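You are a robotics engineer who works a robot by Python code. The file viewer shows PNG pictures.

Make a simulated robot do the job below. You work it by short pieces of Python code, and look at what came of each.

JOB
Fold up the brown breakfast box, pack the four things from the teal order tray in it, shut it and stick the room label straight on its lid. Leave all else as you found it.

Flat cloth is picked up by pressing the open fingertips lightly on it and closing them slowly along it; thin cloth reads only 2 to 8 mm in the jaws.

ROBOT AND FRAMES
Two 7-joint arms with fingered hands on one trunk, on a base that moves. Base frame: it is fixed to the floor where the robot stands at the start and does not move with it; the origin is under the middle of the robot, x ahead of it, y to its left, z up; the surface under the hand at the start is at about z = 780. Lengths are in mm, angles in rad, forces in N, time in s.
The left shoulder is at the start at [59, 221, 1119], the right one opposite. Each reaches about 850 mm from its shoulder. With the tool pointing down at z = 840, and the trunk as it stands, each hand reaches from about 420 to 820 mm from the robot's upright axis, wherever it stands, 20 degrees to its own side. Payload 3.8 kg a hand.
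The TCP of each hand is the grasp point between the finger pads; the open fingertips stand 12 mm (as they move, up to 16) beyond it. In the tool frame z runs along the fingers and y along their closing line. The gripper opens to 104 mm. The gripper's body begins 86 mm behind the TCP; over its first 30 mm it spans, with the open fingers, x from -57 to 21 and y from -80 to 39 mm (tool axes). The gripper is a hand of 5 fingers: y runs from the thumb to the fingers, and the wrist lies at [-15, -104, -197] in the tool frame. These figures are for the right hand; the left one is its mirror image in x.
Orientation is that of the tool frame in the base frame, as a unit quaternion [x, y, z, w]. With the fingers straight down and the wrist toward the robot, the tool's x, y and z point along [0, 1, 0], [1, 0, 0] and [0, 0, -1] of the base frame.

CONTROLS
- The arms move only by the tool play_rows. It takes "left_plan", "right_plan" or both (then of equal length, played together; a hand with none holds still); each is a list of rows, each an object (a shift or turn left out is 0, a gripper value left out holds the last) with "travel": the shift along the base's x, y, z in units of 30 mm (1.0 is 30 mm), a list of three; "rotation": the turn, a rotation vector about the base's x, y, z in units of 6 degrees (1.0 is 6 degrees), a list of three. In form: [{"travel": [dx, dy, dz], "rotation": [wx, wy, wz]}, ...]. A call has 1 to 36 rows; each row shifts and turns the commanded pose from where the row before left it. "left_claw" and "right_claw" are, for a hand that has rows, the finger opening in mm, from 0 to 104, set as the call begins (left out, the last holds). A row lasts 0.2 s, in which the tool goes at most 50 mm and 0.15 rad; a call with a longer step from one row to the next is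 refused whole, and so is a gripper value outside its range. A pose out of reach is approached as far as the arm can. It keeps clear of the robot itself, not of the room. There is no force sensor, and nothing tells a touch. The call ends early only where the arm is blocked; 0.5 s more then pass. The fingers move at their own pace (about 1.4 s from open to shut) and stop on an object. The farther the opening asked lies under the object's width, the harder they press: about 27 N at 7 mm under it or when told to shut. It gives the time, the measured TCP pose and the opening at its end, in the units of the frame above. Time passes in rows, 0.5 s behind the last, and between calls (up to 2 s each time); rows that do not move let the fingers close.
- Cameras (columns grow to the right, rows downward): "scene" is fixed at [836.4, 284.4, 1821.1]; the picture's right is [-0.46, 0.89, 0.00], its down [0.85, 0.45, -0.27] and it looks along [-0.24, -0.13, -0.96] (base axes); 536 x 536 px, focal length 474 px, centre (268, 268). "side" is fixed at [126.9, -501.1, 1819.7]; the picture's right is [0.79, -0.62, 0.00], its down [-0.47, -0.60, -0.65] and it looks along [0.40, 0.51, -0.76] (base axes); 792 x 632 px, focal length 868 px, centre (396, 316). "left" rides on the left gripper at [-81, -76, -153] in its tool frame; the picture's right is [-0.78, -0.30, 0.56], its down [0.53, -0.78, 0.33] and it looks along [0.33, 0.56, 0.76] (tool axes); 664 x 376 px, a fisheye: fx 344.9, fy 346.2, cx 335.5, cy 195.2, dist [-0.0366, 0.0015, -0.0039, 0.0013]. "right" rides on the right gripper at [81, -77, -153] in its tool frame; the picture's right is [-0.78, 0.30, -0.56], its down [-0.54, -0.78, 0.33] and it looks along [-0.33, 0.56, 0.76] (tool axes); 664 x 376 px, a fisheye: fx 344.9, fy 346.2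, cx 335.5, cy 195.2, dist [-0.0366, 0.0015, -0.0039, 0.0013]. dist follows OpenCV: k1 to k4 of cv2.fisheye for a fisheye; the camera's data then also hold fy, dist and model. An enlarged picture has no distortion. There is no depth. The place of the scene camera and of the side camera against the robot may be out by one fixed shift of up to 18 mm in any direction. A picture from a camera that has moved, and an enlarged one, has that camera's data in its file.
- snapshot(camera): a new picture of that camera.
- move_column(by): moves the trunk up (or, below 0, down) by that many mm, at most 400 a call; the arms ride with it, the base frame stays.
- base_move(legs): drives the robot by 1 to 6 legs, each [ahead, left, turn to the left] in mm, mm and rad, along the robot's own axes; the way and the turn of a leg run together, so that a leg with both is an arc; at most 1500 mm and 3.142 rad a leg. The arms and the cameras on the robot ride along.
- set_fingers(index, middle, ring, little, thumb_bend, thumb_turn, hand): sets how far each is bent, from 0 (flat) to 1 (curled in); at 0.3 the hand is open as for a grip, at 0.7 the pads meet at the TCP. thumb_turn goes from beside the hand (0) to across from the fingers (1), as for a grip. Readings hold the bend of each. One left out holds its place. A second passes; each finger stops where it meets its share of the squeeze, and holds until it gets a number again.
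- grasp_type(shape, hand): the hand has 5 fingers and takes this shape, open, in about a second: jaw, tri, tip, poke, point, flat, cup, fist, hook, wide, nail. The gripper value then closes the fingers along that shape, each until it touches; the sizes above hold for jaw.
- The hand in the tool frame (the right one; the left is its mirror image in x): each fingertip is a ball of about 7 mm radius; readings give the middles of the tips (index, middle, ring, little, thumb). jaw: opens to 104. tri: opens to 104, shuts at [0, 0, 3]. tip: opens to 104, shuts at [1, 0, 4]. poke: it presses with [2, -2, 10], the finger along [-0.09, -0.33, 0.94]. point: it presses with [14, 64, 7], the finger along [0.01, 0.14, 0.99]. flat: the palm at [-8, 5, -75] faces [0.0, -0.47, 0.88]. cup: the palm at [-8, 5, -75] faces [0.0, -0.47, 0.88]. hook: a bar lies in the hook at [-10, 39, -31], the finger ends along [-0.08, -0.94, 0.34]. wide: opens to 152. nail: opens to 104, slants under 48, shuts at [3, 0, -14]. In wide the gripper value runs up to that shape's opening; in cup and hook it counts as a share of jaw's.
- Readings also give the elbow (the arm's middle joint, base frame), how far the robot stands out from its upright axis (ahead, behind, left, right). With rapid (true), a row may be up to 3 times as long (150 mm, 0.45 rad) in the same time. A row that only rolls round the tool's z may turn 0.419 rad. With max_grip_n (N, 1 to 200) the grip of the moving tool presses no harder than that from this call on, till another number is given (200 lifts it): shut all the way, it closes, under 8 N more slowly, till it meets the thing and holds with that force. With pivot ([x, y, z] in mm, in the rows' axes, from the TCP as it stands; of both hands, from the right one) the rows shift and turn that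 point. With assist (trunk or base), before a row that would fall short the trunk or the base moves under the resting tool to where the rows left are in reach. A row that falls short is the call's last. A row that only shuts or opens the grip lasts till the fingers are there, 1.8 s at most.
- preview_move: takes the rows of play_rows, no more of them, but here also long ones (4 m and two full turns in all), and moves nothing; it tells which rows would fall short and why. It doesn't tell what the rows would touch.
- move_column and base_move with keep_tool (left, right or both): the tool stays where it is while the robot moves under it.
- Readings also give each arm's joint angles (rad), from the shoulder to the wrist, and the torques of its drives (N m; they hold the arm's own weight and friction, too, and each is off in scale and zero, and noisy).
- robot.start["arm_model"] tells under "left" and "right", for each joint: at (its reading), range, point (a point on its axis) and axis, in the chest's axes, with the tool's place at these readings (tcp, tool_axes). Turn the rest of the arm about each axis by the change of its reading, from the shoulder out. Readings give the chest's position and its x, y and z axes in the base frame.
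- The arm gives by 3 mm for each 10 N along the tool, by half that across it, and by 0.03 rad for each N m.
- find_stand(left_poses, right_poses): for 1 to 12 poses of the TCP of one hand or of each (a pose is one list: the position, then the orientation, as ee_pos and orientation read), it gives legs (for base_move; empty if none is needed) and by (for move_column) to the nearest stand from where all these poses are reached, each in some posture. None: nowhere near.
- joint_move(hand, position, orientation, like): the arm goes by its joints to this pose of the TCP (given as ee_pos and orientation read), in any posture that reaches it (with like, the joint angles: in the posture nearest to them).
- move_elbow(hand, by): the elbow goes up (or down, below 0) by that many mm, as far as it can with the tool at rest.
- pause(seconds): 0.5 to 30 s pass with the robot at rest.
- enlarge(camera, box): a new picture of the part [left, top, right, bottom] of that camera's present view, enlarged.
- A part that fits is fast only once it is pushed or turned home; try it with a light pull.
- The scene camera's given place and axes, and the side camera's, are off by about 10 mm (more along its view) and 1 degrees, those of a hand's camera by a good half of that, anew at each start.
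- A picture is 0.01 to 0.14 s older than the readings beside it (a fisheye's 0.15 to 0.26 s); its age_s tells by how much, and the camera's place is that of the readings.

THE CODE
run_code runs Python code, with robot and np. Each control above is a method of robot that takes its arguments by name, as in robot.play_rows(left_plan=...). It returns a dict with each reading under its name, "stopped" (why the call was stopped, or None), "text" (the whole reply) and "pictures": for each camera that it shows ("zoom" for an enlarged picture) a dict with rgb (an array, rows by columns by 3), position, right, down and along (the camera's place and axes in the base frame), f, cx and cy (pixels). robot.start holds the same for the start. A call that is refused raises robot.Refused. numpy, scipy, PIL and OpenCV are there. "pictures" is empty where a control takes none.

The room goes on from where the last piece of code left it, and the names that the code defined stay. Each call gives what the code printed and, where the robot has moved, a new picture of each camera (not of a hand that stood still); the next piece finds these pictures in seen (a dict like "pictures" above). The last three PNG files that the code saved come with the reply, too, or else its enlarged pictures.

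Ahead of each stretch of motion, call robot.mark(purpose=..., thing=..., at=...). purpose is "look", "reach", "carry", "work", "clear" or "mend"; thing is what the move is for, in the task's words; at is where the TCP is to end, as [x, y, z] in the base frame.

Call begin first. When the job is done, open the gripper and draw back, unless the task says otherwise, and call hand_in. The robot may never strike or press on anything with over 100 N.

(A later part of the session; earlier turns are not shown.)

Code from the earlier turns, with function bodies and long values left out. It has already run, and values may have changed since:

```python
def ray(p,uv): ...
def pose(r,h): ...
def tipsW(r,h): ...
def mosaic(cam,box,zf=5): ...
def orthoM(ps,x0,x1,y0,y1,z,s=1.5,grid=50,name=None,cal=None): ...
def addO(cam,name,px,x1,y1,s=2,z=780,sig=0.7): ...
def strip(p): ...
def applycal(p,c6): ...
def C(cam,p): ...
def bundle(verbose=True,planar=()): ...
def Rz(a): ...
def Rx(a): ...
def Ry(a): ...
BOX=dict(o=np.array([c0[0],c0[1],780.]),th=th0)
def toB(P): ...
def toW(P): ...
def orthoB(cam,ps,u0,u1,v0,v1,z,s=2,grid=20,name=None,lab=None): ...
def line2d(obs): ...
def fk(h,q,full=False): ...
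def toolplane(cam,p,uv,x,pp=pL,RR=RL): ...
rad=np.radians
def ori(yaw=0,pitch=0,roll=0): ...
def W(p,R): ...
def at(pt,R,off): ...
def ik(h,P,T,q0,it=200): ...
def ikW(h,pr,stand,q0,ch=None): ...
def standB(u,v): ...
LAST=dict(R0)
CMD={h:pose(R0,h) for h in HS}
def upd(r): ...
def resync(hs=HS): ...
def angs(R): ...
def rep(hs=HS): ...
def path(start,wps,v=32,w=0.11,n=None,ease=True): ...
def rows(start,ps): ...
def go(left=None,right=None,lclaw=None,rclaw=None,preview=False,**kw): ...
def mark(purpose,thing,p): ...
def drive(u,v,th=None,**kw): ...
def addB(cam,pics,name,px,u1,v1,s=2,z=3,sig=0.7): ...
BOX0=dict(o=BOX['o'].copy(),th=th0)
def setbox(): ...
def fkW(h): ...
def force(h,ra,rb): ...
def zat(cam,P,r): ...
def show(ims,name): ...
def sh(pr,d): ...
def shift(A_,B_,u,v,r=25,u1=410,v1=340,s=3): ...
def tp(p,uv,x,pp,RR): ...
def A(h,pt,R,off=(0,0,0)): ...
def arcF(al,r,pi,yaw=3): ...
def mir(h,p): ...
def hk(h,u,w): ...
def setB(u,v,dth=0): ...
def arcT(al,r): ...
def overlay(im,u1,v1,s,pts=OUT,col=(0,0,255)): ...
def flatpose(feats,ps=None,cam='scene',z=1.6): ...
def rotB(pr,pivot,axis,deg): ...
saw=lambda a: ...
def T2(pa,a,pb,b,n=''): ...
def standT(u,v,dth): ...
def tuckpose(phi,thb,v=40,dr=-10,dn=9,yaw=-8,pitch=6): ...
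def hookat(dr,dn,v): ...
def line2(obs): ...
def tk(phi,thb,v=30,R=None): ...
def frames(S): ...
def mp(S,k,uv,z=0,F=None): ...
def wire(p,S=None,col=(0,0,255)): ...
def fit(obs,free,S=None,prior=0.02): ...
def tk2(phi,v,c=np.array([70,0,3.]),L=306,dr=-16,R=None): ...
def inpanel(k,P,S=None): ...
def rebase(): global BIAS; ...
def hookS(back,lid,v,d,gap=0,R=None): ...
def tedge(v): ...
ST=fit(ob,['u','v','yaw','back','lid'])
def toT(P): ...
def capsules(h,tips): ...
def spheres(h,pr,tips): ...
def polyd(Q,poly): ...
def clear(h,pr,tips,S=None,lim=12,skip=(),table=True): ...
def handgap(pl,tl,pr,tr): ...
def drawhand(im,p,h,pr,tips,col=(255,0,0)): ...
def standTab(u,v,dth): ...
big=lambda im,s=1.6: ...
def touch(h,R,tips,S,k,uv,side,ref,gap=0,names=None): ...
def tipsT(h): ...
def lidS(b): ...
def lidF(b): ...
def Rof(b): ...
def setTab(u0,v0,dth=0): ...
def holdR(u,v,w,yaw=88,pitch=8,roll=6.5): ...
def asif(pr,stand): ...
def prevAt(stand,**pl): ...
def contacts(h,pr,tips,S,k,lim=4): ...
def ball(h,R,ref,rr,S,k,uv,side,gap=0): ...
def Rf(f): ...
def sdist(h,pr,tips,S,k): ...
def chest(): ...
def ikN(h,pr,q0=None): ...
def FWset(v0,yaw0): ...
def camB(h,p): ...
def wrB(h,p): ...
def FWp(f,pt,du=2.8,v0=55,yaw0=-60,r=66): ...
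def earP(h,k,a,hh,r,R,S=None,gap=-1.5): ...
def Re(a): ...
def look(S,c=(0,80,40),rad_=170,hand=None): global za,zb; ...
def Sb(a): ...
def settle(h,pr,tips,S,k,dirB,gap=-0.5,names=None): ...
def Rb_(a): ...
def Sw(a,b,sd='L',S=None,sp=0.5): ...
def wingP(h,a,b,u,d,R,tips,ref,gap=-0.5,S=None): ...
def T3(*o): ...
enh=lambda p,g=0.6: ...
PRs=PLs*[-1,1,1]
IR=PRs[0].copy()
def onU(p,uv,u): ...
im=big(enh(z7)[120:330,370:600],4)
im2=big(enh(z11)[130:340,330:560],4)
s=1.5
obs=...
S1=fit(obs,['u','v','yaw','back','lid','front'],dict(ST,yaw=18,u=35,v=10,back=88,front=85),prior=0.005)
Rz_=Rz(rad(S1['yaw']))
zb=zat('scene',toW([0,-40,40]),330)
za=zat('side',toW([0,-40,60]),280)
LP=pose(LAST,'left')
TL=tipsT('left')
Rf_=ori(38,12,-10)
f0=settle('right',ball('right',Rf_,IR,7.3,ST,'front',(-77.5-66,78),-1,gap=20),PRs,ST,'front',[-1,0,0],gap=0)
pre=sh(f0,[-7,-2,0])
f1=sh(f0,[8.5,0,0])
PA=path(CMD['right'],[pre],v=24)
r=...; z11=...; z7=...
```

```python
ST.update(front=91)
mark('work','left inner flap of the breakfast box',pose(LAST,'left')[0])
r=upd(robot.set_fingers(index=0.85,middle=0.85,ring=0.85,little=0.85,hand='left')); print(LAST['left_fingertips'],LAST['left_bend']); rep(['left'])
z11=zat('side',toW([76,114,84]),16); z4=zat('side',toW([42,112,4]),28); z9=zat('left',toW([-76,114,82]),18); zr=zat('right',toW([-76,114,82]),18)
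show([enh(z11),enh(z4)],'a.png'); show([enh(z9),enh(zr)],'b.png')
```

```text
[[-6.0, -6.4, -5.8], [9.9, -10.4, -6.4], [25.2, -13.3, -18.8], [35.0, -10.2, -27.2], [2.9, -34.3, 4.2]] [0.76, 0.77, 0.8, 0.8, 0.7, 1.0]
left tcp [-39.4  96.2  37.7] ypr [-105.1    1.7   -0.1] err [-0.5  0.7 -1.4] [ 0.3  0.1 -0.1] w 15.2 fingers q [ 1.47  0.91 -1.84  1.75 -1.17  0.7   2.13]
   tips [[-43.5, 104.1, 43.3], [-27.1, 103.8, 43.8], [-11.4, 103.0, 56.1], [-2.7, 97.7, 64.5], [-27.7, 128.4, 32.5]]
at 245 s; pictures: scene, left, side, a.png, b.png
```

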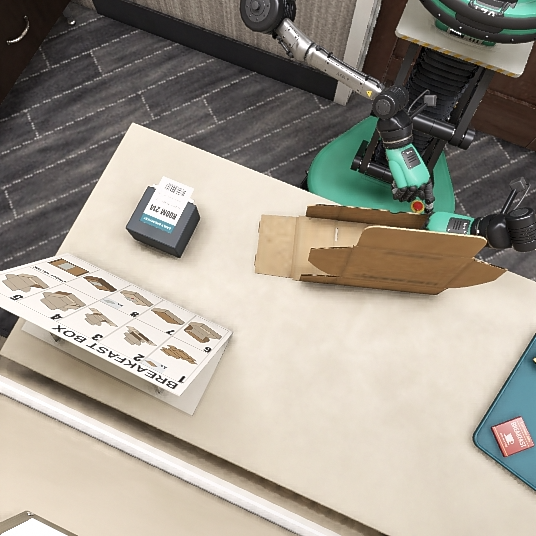

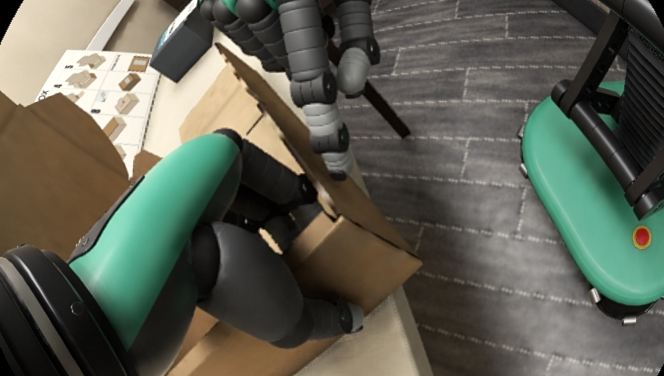

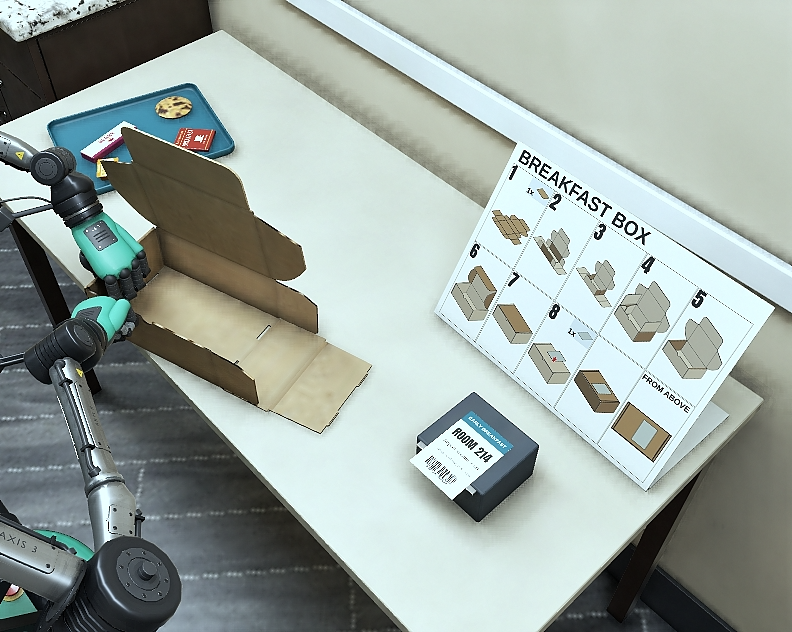

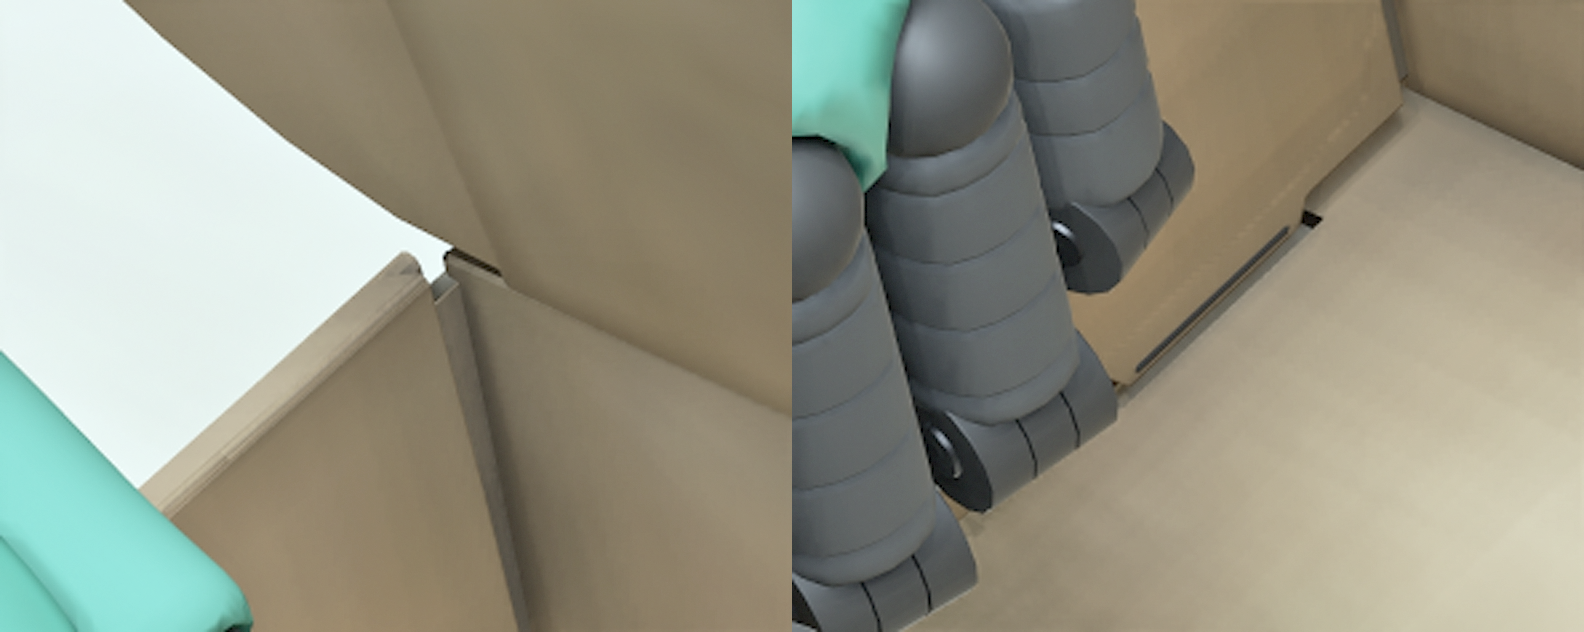

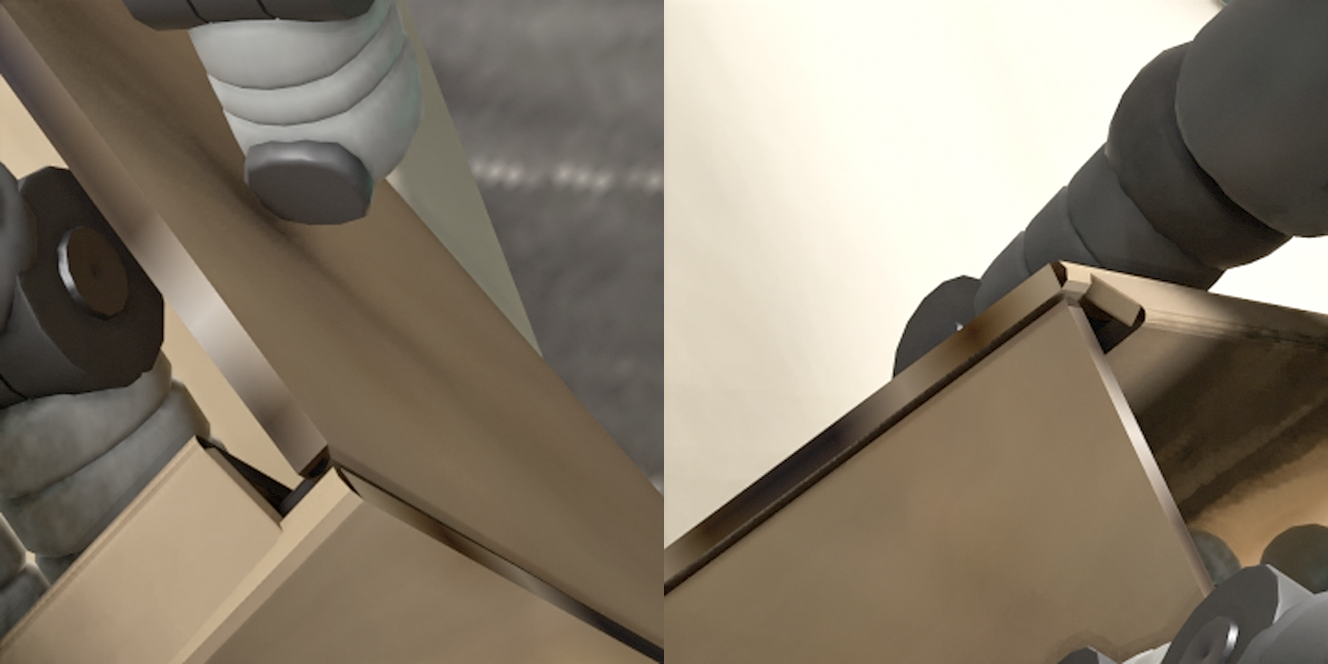

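```python
a,_=T3((z9,(281,527)),(zr,(427,276))); b,_=T3((z9,(197,436)),(zr,(477,307))); print(a,b,np.degrees(np.arctan2(b[2]-a[2],a[1]-b[1])),T3((z9,(334,466)),(zr,(400,263))))
z4=zat('side',toW([48,113,3]),14); z5=zat('scene',toW([70,114,60]),50); show([enh(z4),enh(z5)],'a.png')
```

```text
[-66.3 120.1  85.6] [-66.6 114.6  88.9] 30.963756532073614 (array([-70.9, 120.6,  86.1]), 2.8)
at 245 s; pictures: a.png
```

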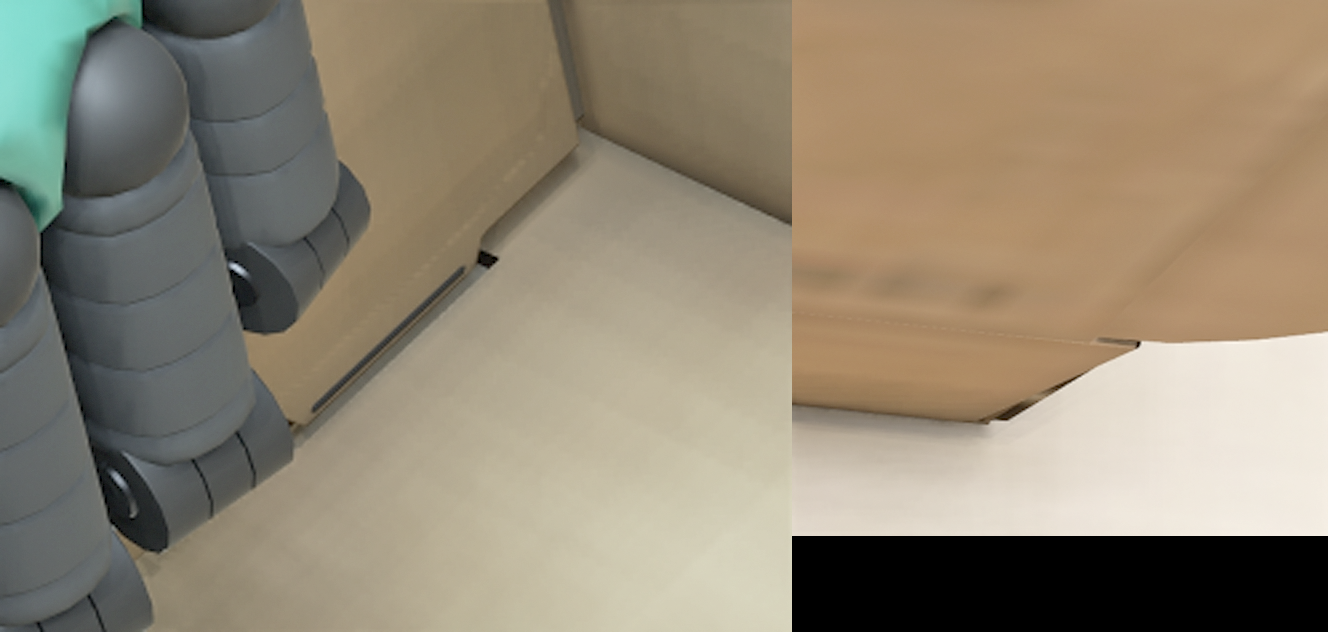

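```python
def tabs(c=(48,113,3)):
    global z4,z9,zr
    z4=zat('side',toW(c),14); z9=zat('left',toW([-70,116,84]),12); zr=zat('right',toW([-70,116,84]),14)
    show([enh(z4)],'a.png'); show([enh(z9),enh(zr)],'b.png')
mark('work','tabs of the breakfast box',pose(LAST,'left')[0]-[0,0,4])
r=go(left=path(CMD['left'],[sh(CMD['left'],[0,0,-14])],n=4)); rep(['left']); print(LAST['left_fingertips'])
tabs()
```

```text
left tcp [-39.7  95.7  26.5] ypr [-104.9    1.7    0. ] err [-0.9  0.2  1.4] [0.3 0.  0.1] w 14.7 fingers q [ 1.44  0.89 -1.84  1.73 -1.18  0.68  2.12]
   tips [[-41.7, 109.4, 37.3], [-25.7, 106.7, 39.1], [-12.5, 104.7, 45.1], [-3.9, 100.8, 64.7], [-27.6, 128.3, 19.9]]
[[-5.4, -12.4, -11.2], [10.7, -13.9, -13.0], [24.0, -15.2, -19.1], [33.3, -13.0, -38.6], [3.3, -34.8, 5.6]]
at 246 s; pictures: scene, left, side, a.png, b.png
```

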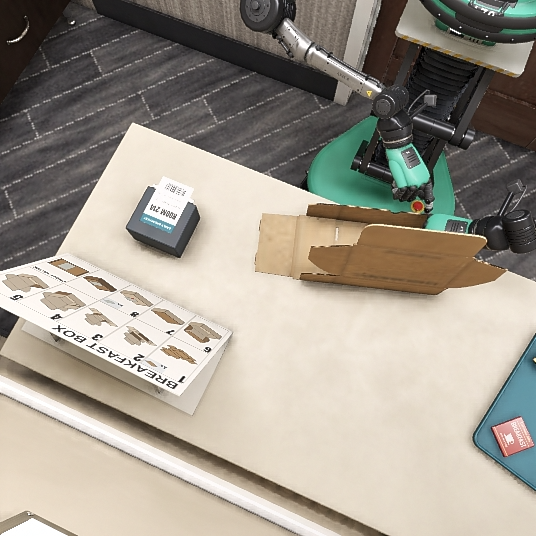

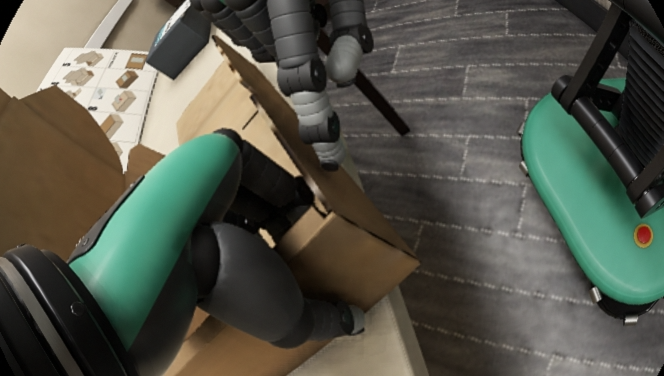

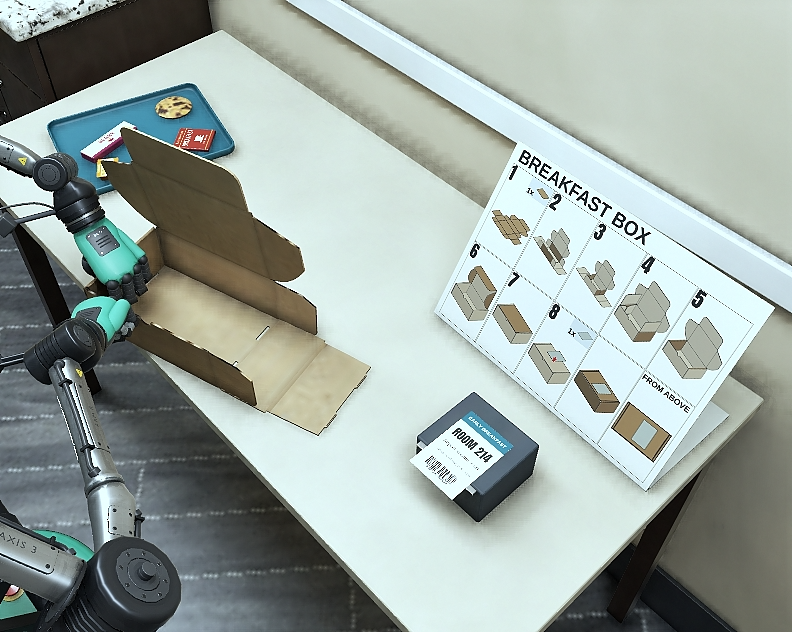

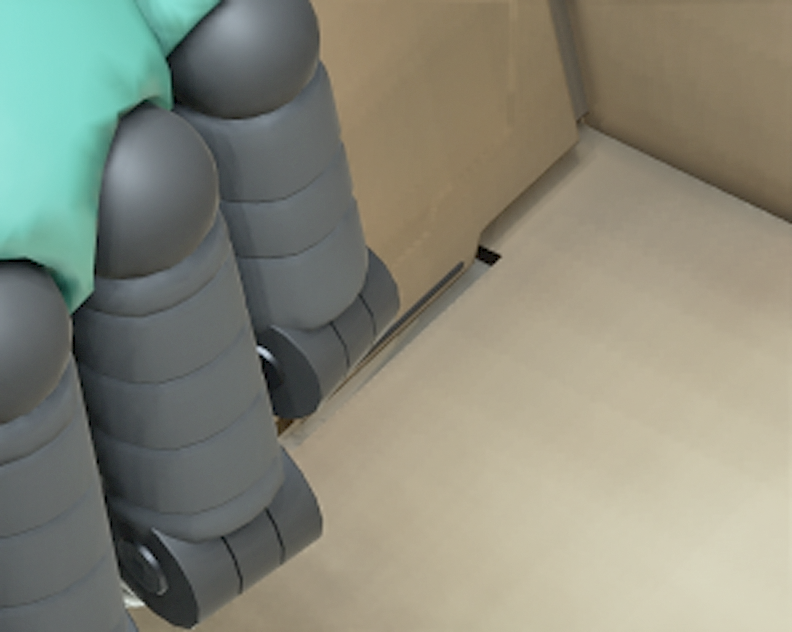

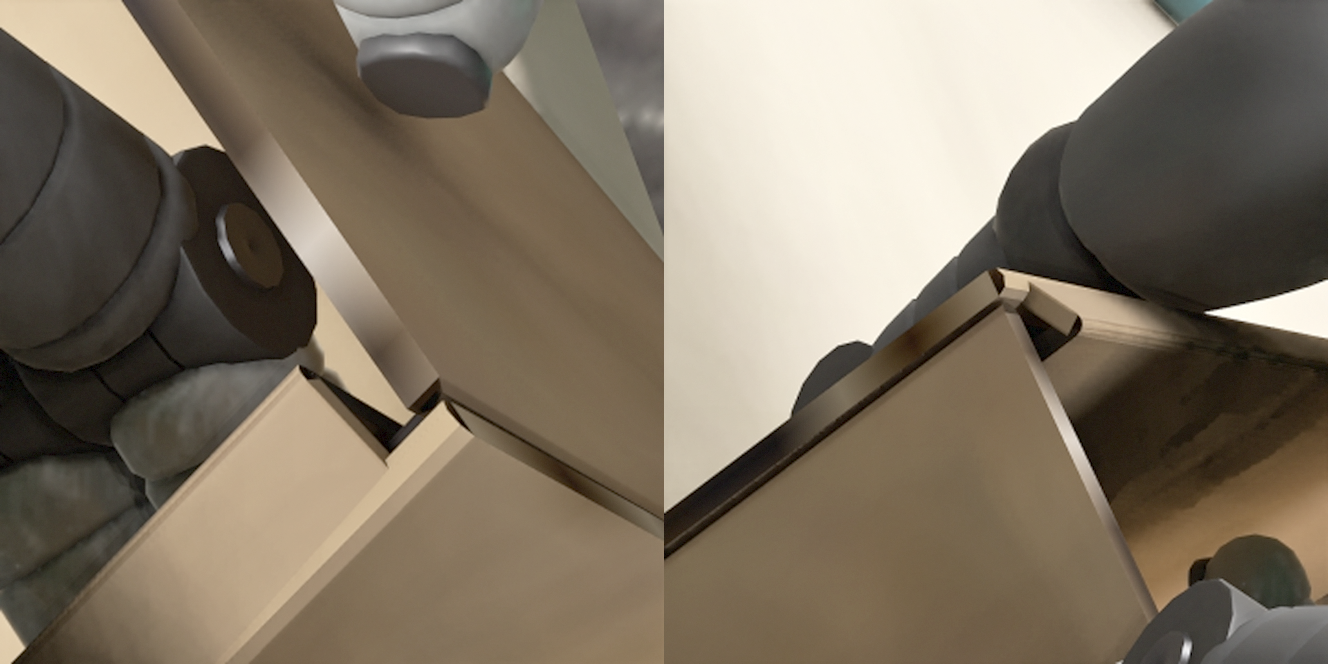

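```python
r=go(left=path(CMD['left'],[sh(CMD['left'],[0,0,-12])],n=4)); rep(['left']); print(LAST['left_fingertips'])
tabs()
```

```text
left tcp [-37.9  97.3  18.6] ypr [-105.     2.     0.5] err [1.  1.9 5.5] [ 0.1 -0.5  0. ] w 14.7 fingers q [ 1.42  0.88 -1.84  1.71 -1.17  0.67  2.09]
   tips [[-40.5, 109.6, 29.8], [-23.6, 108.0, 29.3], [-10.7, 106.5, 37.4], [-2.3, 102.6, 57.0], [-25.8, 129.9, 12.3]]
[[-5.6, -10.8, -11.6], [11.1, -13.6, -11.1], [24.0, -15.2, -19.1], [33.3, -13.0, -38.6], [3.2, -34.8, 5.1]]
at 247 s; pictures: scene, left, side, a.png, b.png
```

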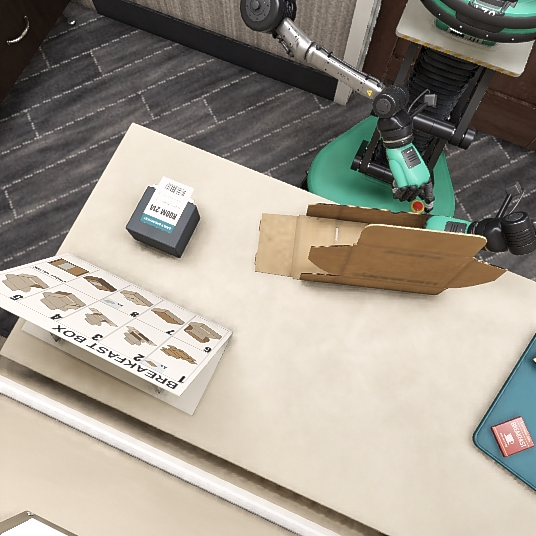

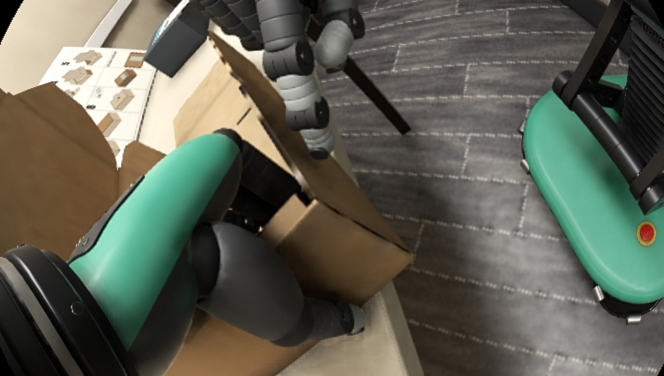

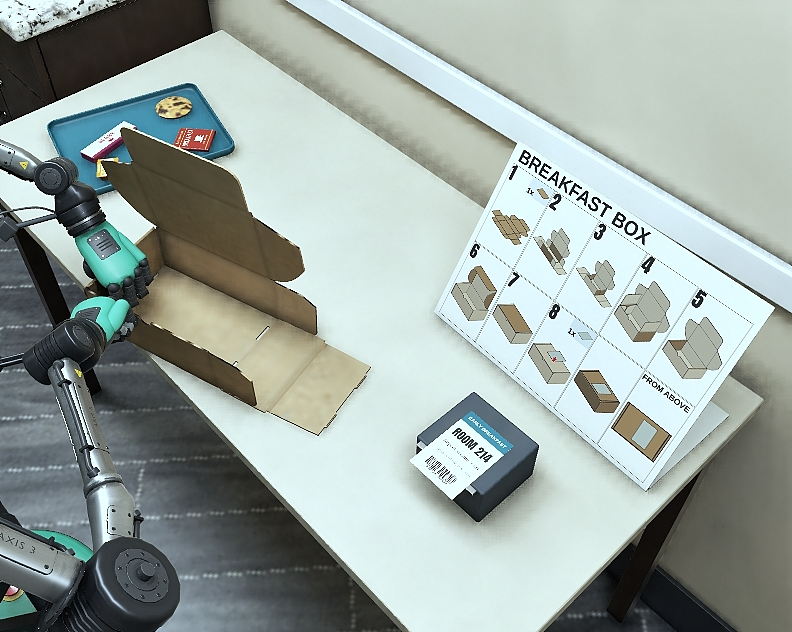

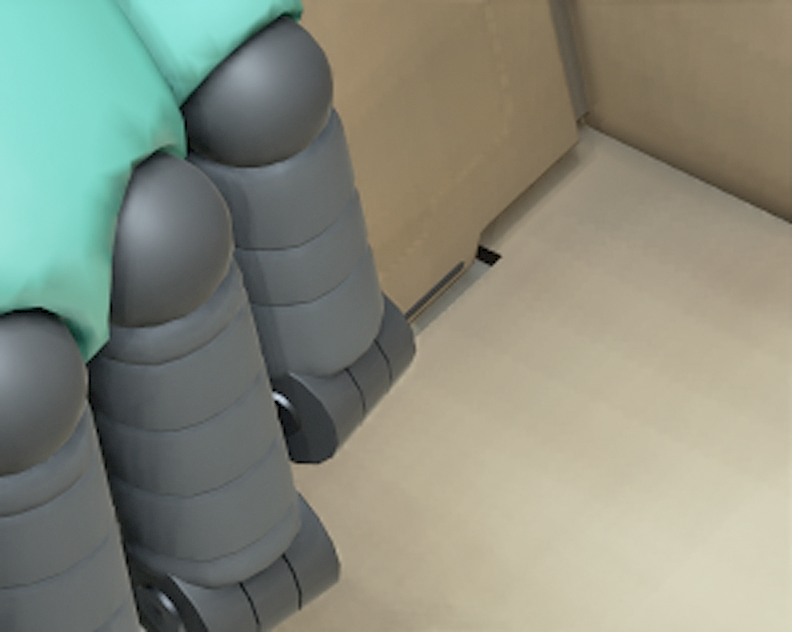

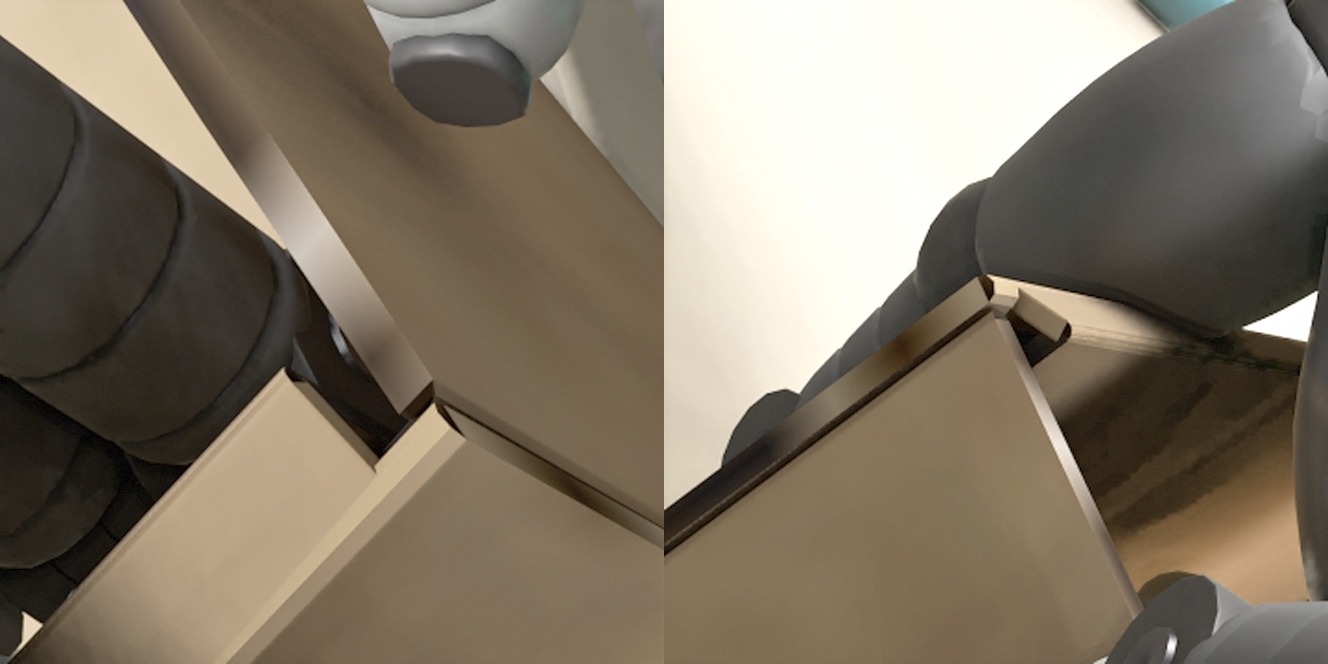

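```python
import inspect
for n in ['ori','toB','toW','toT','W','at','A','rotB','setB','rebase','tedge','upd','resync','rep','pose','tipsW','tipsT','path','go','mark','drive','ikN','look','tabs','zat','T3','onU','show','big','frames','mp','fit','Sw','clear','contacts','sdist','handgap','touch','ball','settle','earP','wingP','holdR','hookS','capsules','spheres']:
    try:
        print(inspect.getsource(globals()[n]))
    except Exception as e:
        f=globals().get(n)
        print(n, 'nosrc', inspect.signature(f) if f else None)
print(BOX,BOX0,ST)
```

```text
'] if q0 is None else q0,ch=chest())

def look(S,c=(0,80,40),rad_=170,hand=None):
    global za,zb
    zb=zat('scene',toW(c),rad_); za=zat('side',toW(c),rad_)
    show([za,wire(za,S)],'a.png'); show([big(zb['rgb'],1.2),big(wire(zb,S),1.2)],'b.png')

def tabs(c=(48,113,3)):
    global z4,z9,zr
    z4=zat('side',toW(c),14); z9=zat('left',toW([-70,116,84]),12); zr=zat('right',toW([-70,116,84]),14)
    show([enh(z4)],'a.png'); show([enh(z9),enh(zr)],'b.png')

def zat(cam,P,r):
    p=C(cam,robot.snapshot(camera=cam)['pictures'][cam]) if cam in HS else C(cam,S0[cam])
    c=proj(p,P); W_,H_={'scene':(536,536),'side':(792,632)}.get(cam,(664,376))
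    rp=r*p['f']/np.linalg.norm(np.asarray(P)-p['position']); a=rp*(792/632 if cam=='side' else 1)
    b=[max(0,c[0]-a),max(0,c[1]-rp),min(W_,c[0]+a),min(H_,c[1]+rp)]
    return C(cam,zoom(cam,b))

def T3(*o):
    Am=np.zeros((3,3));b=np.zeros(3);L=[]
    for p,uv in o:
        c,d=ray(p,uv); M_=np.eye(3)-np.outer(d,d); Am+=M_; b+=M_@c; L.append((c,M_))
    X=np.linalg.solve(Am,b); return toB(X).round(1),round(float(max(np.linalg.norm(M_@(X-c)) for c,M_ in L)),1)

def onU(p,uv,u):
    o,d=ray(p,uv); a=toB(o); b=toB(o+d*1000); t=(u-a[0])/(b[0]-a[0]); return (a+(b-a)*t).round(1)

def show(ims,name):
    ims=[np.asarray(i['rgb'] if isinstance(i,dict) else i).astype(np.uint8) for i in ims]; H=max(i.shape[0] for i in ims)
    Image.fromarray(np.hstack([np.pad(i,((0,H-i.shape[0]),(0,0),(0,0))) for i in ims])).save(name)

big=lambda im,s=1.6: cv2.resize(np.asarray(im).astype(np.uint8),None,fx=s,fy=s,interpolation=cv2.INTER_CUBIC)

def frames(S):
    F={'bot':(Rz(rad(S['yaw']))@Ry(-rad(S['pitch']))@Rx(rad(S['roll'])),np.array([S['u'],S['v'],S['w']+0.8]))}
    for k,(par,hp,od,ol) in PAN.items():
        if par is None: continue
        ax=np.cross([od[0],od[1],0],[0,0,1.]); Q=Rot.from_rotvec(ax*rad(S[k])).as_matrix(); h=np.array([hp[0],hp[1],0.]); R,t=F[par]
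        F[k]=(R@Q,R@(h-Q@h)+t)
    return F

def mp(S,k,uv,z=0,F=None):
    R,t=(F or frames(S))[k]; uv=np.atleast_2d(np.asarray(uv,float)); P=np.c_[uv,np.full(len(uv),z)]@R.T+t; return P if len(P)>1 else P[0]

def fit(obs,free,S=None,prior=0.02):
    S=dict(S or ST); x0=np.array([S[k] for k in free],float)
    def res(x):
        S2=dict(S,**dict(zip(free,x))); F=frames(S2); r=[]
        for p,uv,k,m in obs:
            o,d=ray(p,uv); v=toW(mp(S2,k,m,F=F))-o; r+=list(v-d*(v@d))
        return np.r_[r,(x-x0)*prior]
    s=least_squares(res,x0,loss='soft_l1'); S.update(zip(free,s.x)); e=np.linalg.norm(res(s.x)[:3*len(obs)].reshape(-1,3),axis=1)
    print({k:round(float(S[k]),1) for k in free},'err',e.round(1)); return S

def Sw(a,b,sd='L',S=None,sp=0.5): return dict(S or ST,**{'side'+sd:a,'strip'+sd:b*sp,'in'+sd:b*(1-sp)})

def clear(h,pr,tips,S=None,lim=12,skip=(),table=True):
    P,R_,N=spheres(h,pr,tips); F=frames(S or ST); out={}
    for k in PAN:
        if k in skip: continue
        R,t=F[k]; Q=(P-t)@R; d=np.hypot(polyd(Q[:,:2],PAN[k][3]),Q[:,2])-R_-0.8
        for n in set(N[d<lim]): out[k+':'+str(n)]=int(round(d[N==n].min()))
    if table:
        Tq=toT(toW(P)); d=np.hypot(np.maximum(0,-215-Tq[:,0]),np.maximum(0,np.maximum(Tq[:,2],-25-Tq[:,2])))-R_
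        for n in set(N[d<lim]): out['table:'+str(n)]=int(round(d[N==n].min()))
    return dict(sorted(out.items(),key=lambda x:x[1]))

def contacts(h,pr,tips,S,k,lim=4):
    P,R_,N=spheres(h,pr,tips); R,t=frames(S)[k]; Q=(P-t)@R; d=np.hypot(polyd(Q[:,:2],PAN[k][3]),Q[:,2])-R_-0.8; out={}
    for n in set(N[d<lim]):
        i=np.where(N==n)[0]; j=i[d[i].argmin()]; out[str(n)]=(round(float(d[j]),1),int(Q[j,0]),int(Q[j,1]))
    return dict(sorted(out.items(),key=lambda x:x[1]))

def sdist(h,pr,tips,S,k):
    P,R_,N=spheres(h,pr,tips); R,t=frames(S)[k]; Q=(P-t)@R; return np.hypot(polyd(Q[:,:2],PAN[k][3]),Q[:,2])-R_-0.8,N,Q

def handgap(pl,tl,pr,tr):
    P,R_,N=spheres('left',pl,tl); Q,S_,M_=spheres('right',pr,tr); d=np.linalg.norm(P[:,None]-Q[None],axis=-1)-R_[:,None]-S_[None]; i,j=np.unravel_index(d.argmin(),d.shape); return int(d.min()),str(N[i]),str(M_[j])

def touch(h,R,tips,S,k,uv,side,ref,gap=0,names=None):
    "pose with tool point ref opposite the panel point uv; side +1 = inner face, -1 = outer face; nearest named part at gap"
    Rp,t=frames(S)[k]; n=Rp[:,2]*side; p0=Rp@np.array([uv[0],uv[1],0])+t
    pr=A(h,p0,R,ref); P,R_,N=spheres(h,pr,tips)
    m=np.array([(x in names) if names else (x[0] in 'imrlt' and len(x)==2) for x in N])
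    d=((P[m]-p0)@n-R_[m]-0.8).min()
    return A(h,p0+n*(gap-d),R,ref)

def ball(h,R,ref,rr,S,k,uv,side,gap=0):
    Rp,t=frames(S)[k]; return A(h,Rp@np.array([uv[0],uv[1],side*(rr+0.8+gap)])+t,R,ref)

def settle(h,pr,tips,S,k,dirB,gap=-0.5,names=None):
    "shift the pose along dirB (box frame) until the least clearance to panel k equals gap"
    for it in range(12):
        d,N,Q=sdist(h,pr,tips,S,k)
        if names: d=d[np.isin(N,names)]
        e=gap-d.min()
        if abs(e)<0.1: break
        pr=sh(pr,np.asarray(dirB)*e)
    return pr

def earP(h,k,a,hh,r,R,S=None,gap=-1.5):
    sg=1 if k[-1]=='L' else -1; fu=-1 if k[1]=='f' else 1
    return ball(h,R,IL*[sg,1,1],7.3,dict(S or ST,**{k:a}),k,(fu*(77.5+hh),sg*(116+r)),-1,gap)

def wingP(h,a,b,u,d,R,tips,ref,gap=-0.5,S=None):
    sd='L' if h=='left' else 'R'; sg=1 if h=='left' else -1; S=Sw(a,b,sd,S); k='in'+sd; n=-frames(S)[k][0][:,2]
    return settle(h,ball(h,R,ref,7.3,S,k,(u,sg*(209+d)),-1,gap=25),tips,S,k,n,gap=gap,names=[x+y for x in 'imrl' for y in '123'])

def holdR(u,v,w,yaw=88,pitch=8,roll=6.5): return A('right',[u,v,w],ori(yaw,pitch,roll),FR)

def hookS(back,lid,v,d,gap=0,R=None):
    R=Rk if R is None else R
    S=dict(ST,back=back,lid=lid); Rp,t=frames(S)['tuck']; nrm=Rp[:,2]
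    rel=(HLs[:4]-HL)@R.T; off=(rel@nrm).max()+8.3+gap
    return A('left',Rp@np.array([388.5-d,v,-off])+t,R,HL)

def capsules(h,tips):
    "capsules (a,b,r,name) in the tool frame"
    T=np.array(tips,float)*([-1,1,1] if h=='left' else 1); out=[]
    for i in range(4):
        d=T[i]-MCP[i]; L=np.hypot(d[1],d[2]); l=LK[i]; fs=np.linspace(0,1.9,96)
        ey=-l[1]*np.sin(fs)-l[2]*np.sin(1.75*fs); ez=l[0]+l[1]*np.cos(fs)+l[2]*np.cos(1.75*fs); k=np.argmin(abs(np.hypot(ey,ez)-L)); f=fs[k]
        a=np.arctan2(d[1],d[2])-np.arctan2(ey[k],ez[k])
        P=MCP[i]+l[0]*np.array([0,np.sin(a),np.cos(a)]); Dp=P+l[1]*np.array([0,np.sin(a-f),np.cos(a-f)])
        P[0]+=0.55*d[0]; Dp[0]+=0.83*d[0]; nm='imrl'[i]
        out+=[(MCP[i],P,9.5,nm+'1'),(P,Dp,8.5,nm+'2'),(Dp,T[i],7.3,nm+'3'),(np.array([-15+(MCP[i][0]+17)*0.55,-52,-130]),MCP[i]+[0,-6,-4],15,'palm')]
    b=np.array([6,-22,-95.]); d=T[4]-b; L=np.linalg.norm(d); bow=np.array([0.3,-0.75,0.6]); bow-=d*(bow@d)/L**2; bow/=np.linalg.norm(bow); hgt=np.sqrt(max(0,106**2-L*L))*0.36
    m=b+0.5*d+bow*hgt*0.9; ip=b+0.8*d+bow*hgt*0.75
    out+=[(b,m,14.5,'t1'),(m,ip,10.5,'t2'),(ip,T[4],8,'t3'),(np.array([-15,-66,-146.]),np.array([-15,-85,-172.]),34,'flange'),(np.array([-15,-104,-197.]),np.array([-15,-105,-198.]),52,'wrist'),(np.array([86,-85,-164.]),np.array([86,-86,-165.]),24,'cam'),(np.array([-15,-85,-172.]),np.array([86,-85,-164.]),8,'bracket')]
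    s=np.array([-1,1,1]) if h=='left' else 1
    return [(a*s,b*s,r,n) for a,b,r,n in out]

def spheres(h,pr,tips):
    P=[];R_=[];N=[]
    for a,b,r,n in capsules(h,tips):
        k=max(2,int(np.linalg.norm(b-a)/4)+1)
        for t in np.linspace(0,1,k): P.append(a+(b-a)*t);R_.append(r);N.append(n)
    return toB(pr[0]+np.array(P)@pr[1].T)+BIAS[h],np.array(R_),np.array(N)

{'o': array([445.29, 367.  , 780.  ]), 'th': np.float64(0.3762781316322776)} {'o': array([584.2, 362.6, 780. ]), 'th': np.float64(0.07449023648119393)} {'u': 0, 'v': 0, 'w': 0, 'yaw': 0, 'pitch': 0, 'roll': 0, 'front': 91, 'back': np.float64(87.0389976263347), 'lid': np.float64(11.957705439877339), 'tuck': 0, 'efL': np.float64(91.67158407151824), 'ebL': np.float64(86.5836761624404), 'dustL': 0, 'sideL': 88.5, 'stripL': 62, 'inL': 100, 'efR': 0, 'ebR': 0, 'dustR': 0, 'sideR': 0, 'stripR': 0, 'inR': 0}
at 247 s; pictures: none, as the robot has not moved
```

```python
ps={c:robot.snapshot(camera=c)['pictures'][c] for c in ['scene','side','left','right']}
show([ps['side']],'a.png'); show([big(ps['scene']['rgb'],1.4)],'b.png'); show([ps['left'],ps['right']],'c.png')
for n in ['PLs','IL','PRs','IR','FLs','FR','FT','FM','HLs','HL','PIP','MCP','LK']:
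    print(n,np.round(globals()[n],1).tolist())
```

```text
PLs [[-13.2, 63.0, 0.0], [8.7, -7.0, -56.8], [24.5, -9.6, -63.4], [37.3, -9.6, -66.9], [-18.0, 30.7, -26.8]]
IL [-13.2, 63.0, 0.0]
PRs [[13.2, 63.0, 0.0], [-8.7, -7.0, -56.8], [-24.5, -9.6, -63.4], [-37.3, -9.6, -66.9], [18.0, 30.7, -26.8]]
IR [13.2, 63.0, 0.0]
FLs [[11.9, 96.7, -24.6], [-11.9, 105.2, -19.0], [-32.6, 97.9, -25.0], [-53.4, 73.9, -33.2], [39.1, 56.4, -47.4]]
FR [-11.9, 105.2, -19.0]
FT [[-11.9, 96.7, -24.6], [11.9, 105.2, -19.0], [32.6, 97.9, -25.0], [53.4, 73.9, -33.2], [2.6, -17.7, 5.0]]
FM [11.9, 105.2, -19.0]
HLs [[-8.4, 32.8, -17.9], [10.2, 37.3, -9.7], [27.7, 30.3, -15.4], [46.9, 20.9, -29.8], [-49.8, 48.7, -42.3]]
HL [10.0, 37.7, -10.3]
Traceback (most recent call last):
  File "code142", line 4, in <module>
    print(n,np.round(globals()[n],1).tolist())
            ~~~~~~~~^^^^^^^^^^^^^^^^
TypeError: unsupported operand type(s) for *: 'dict' and 'float'
at 247 s; pictures: a.png, b.png, c.png
```

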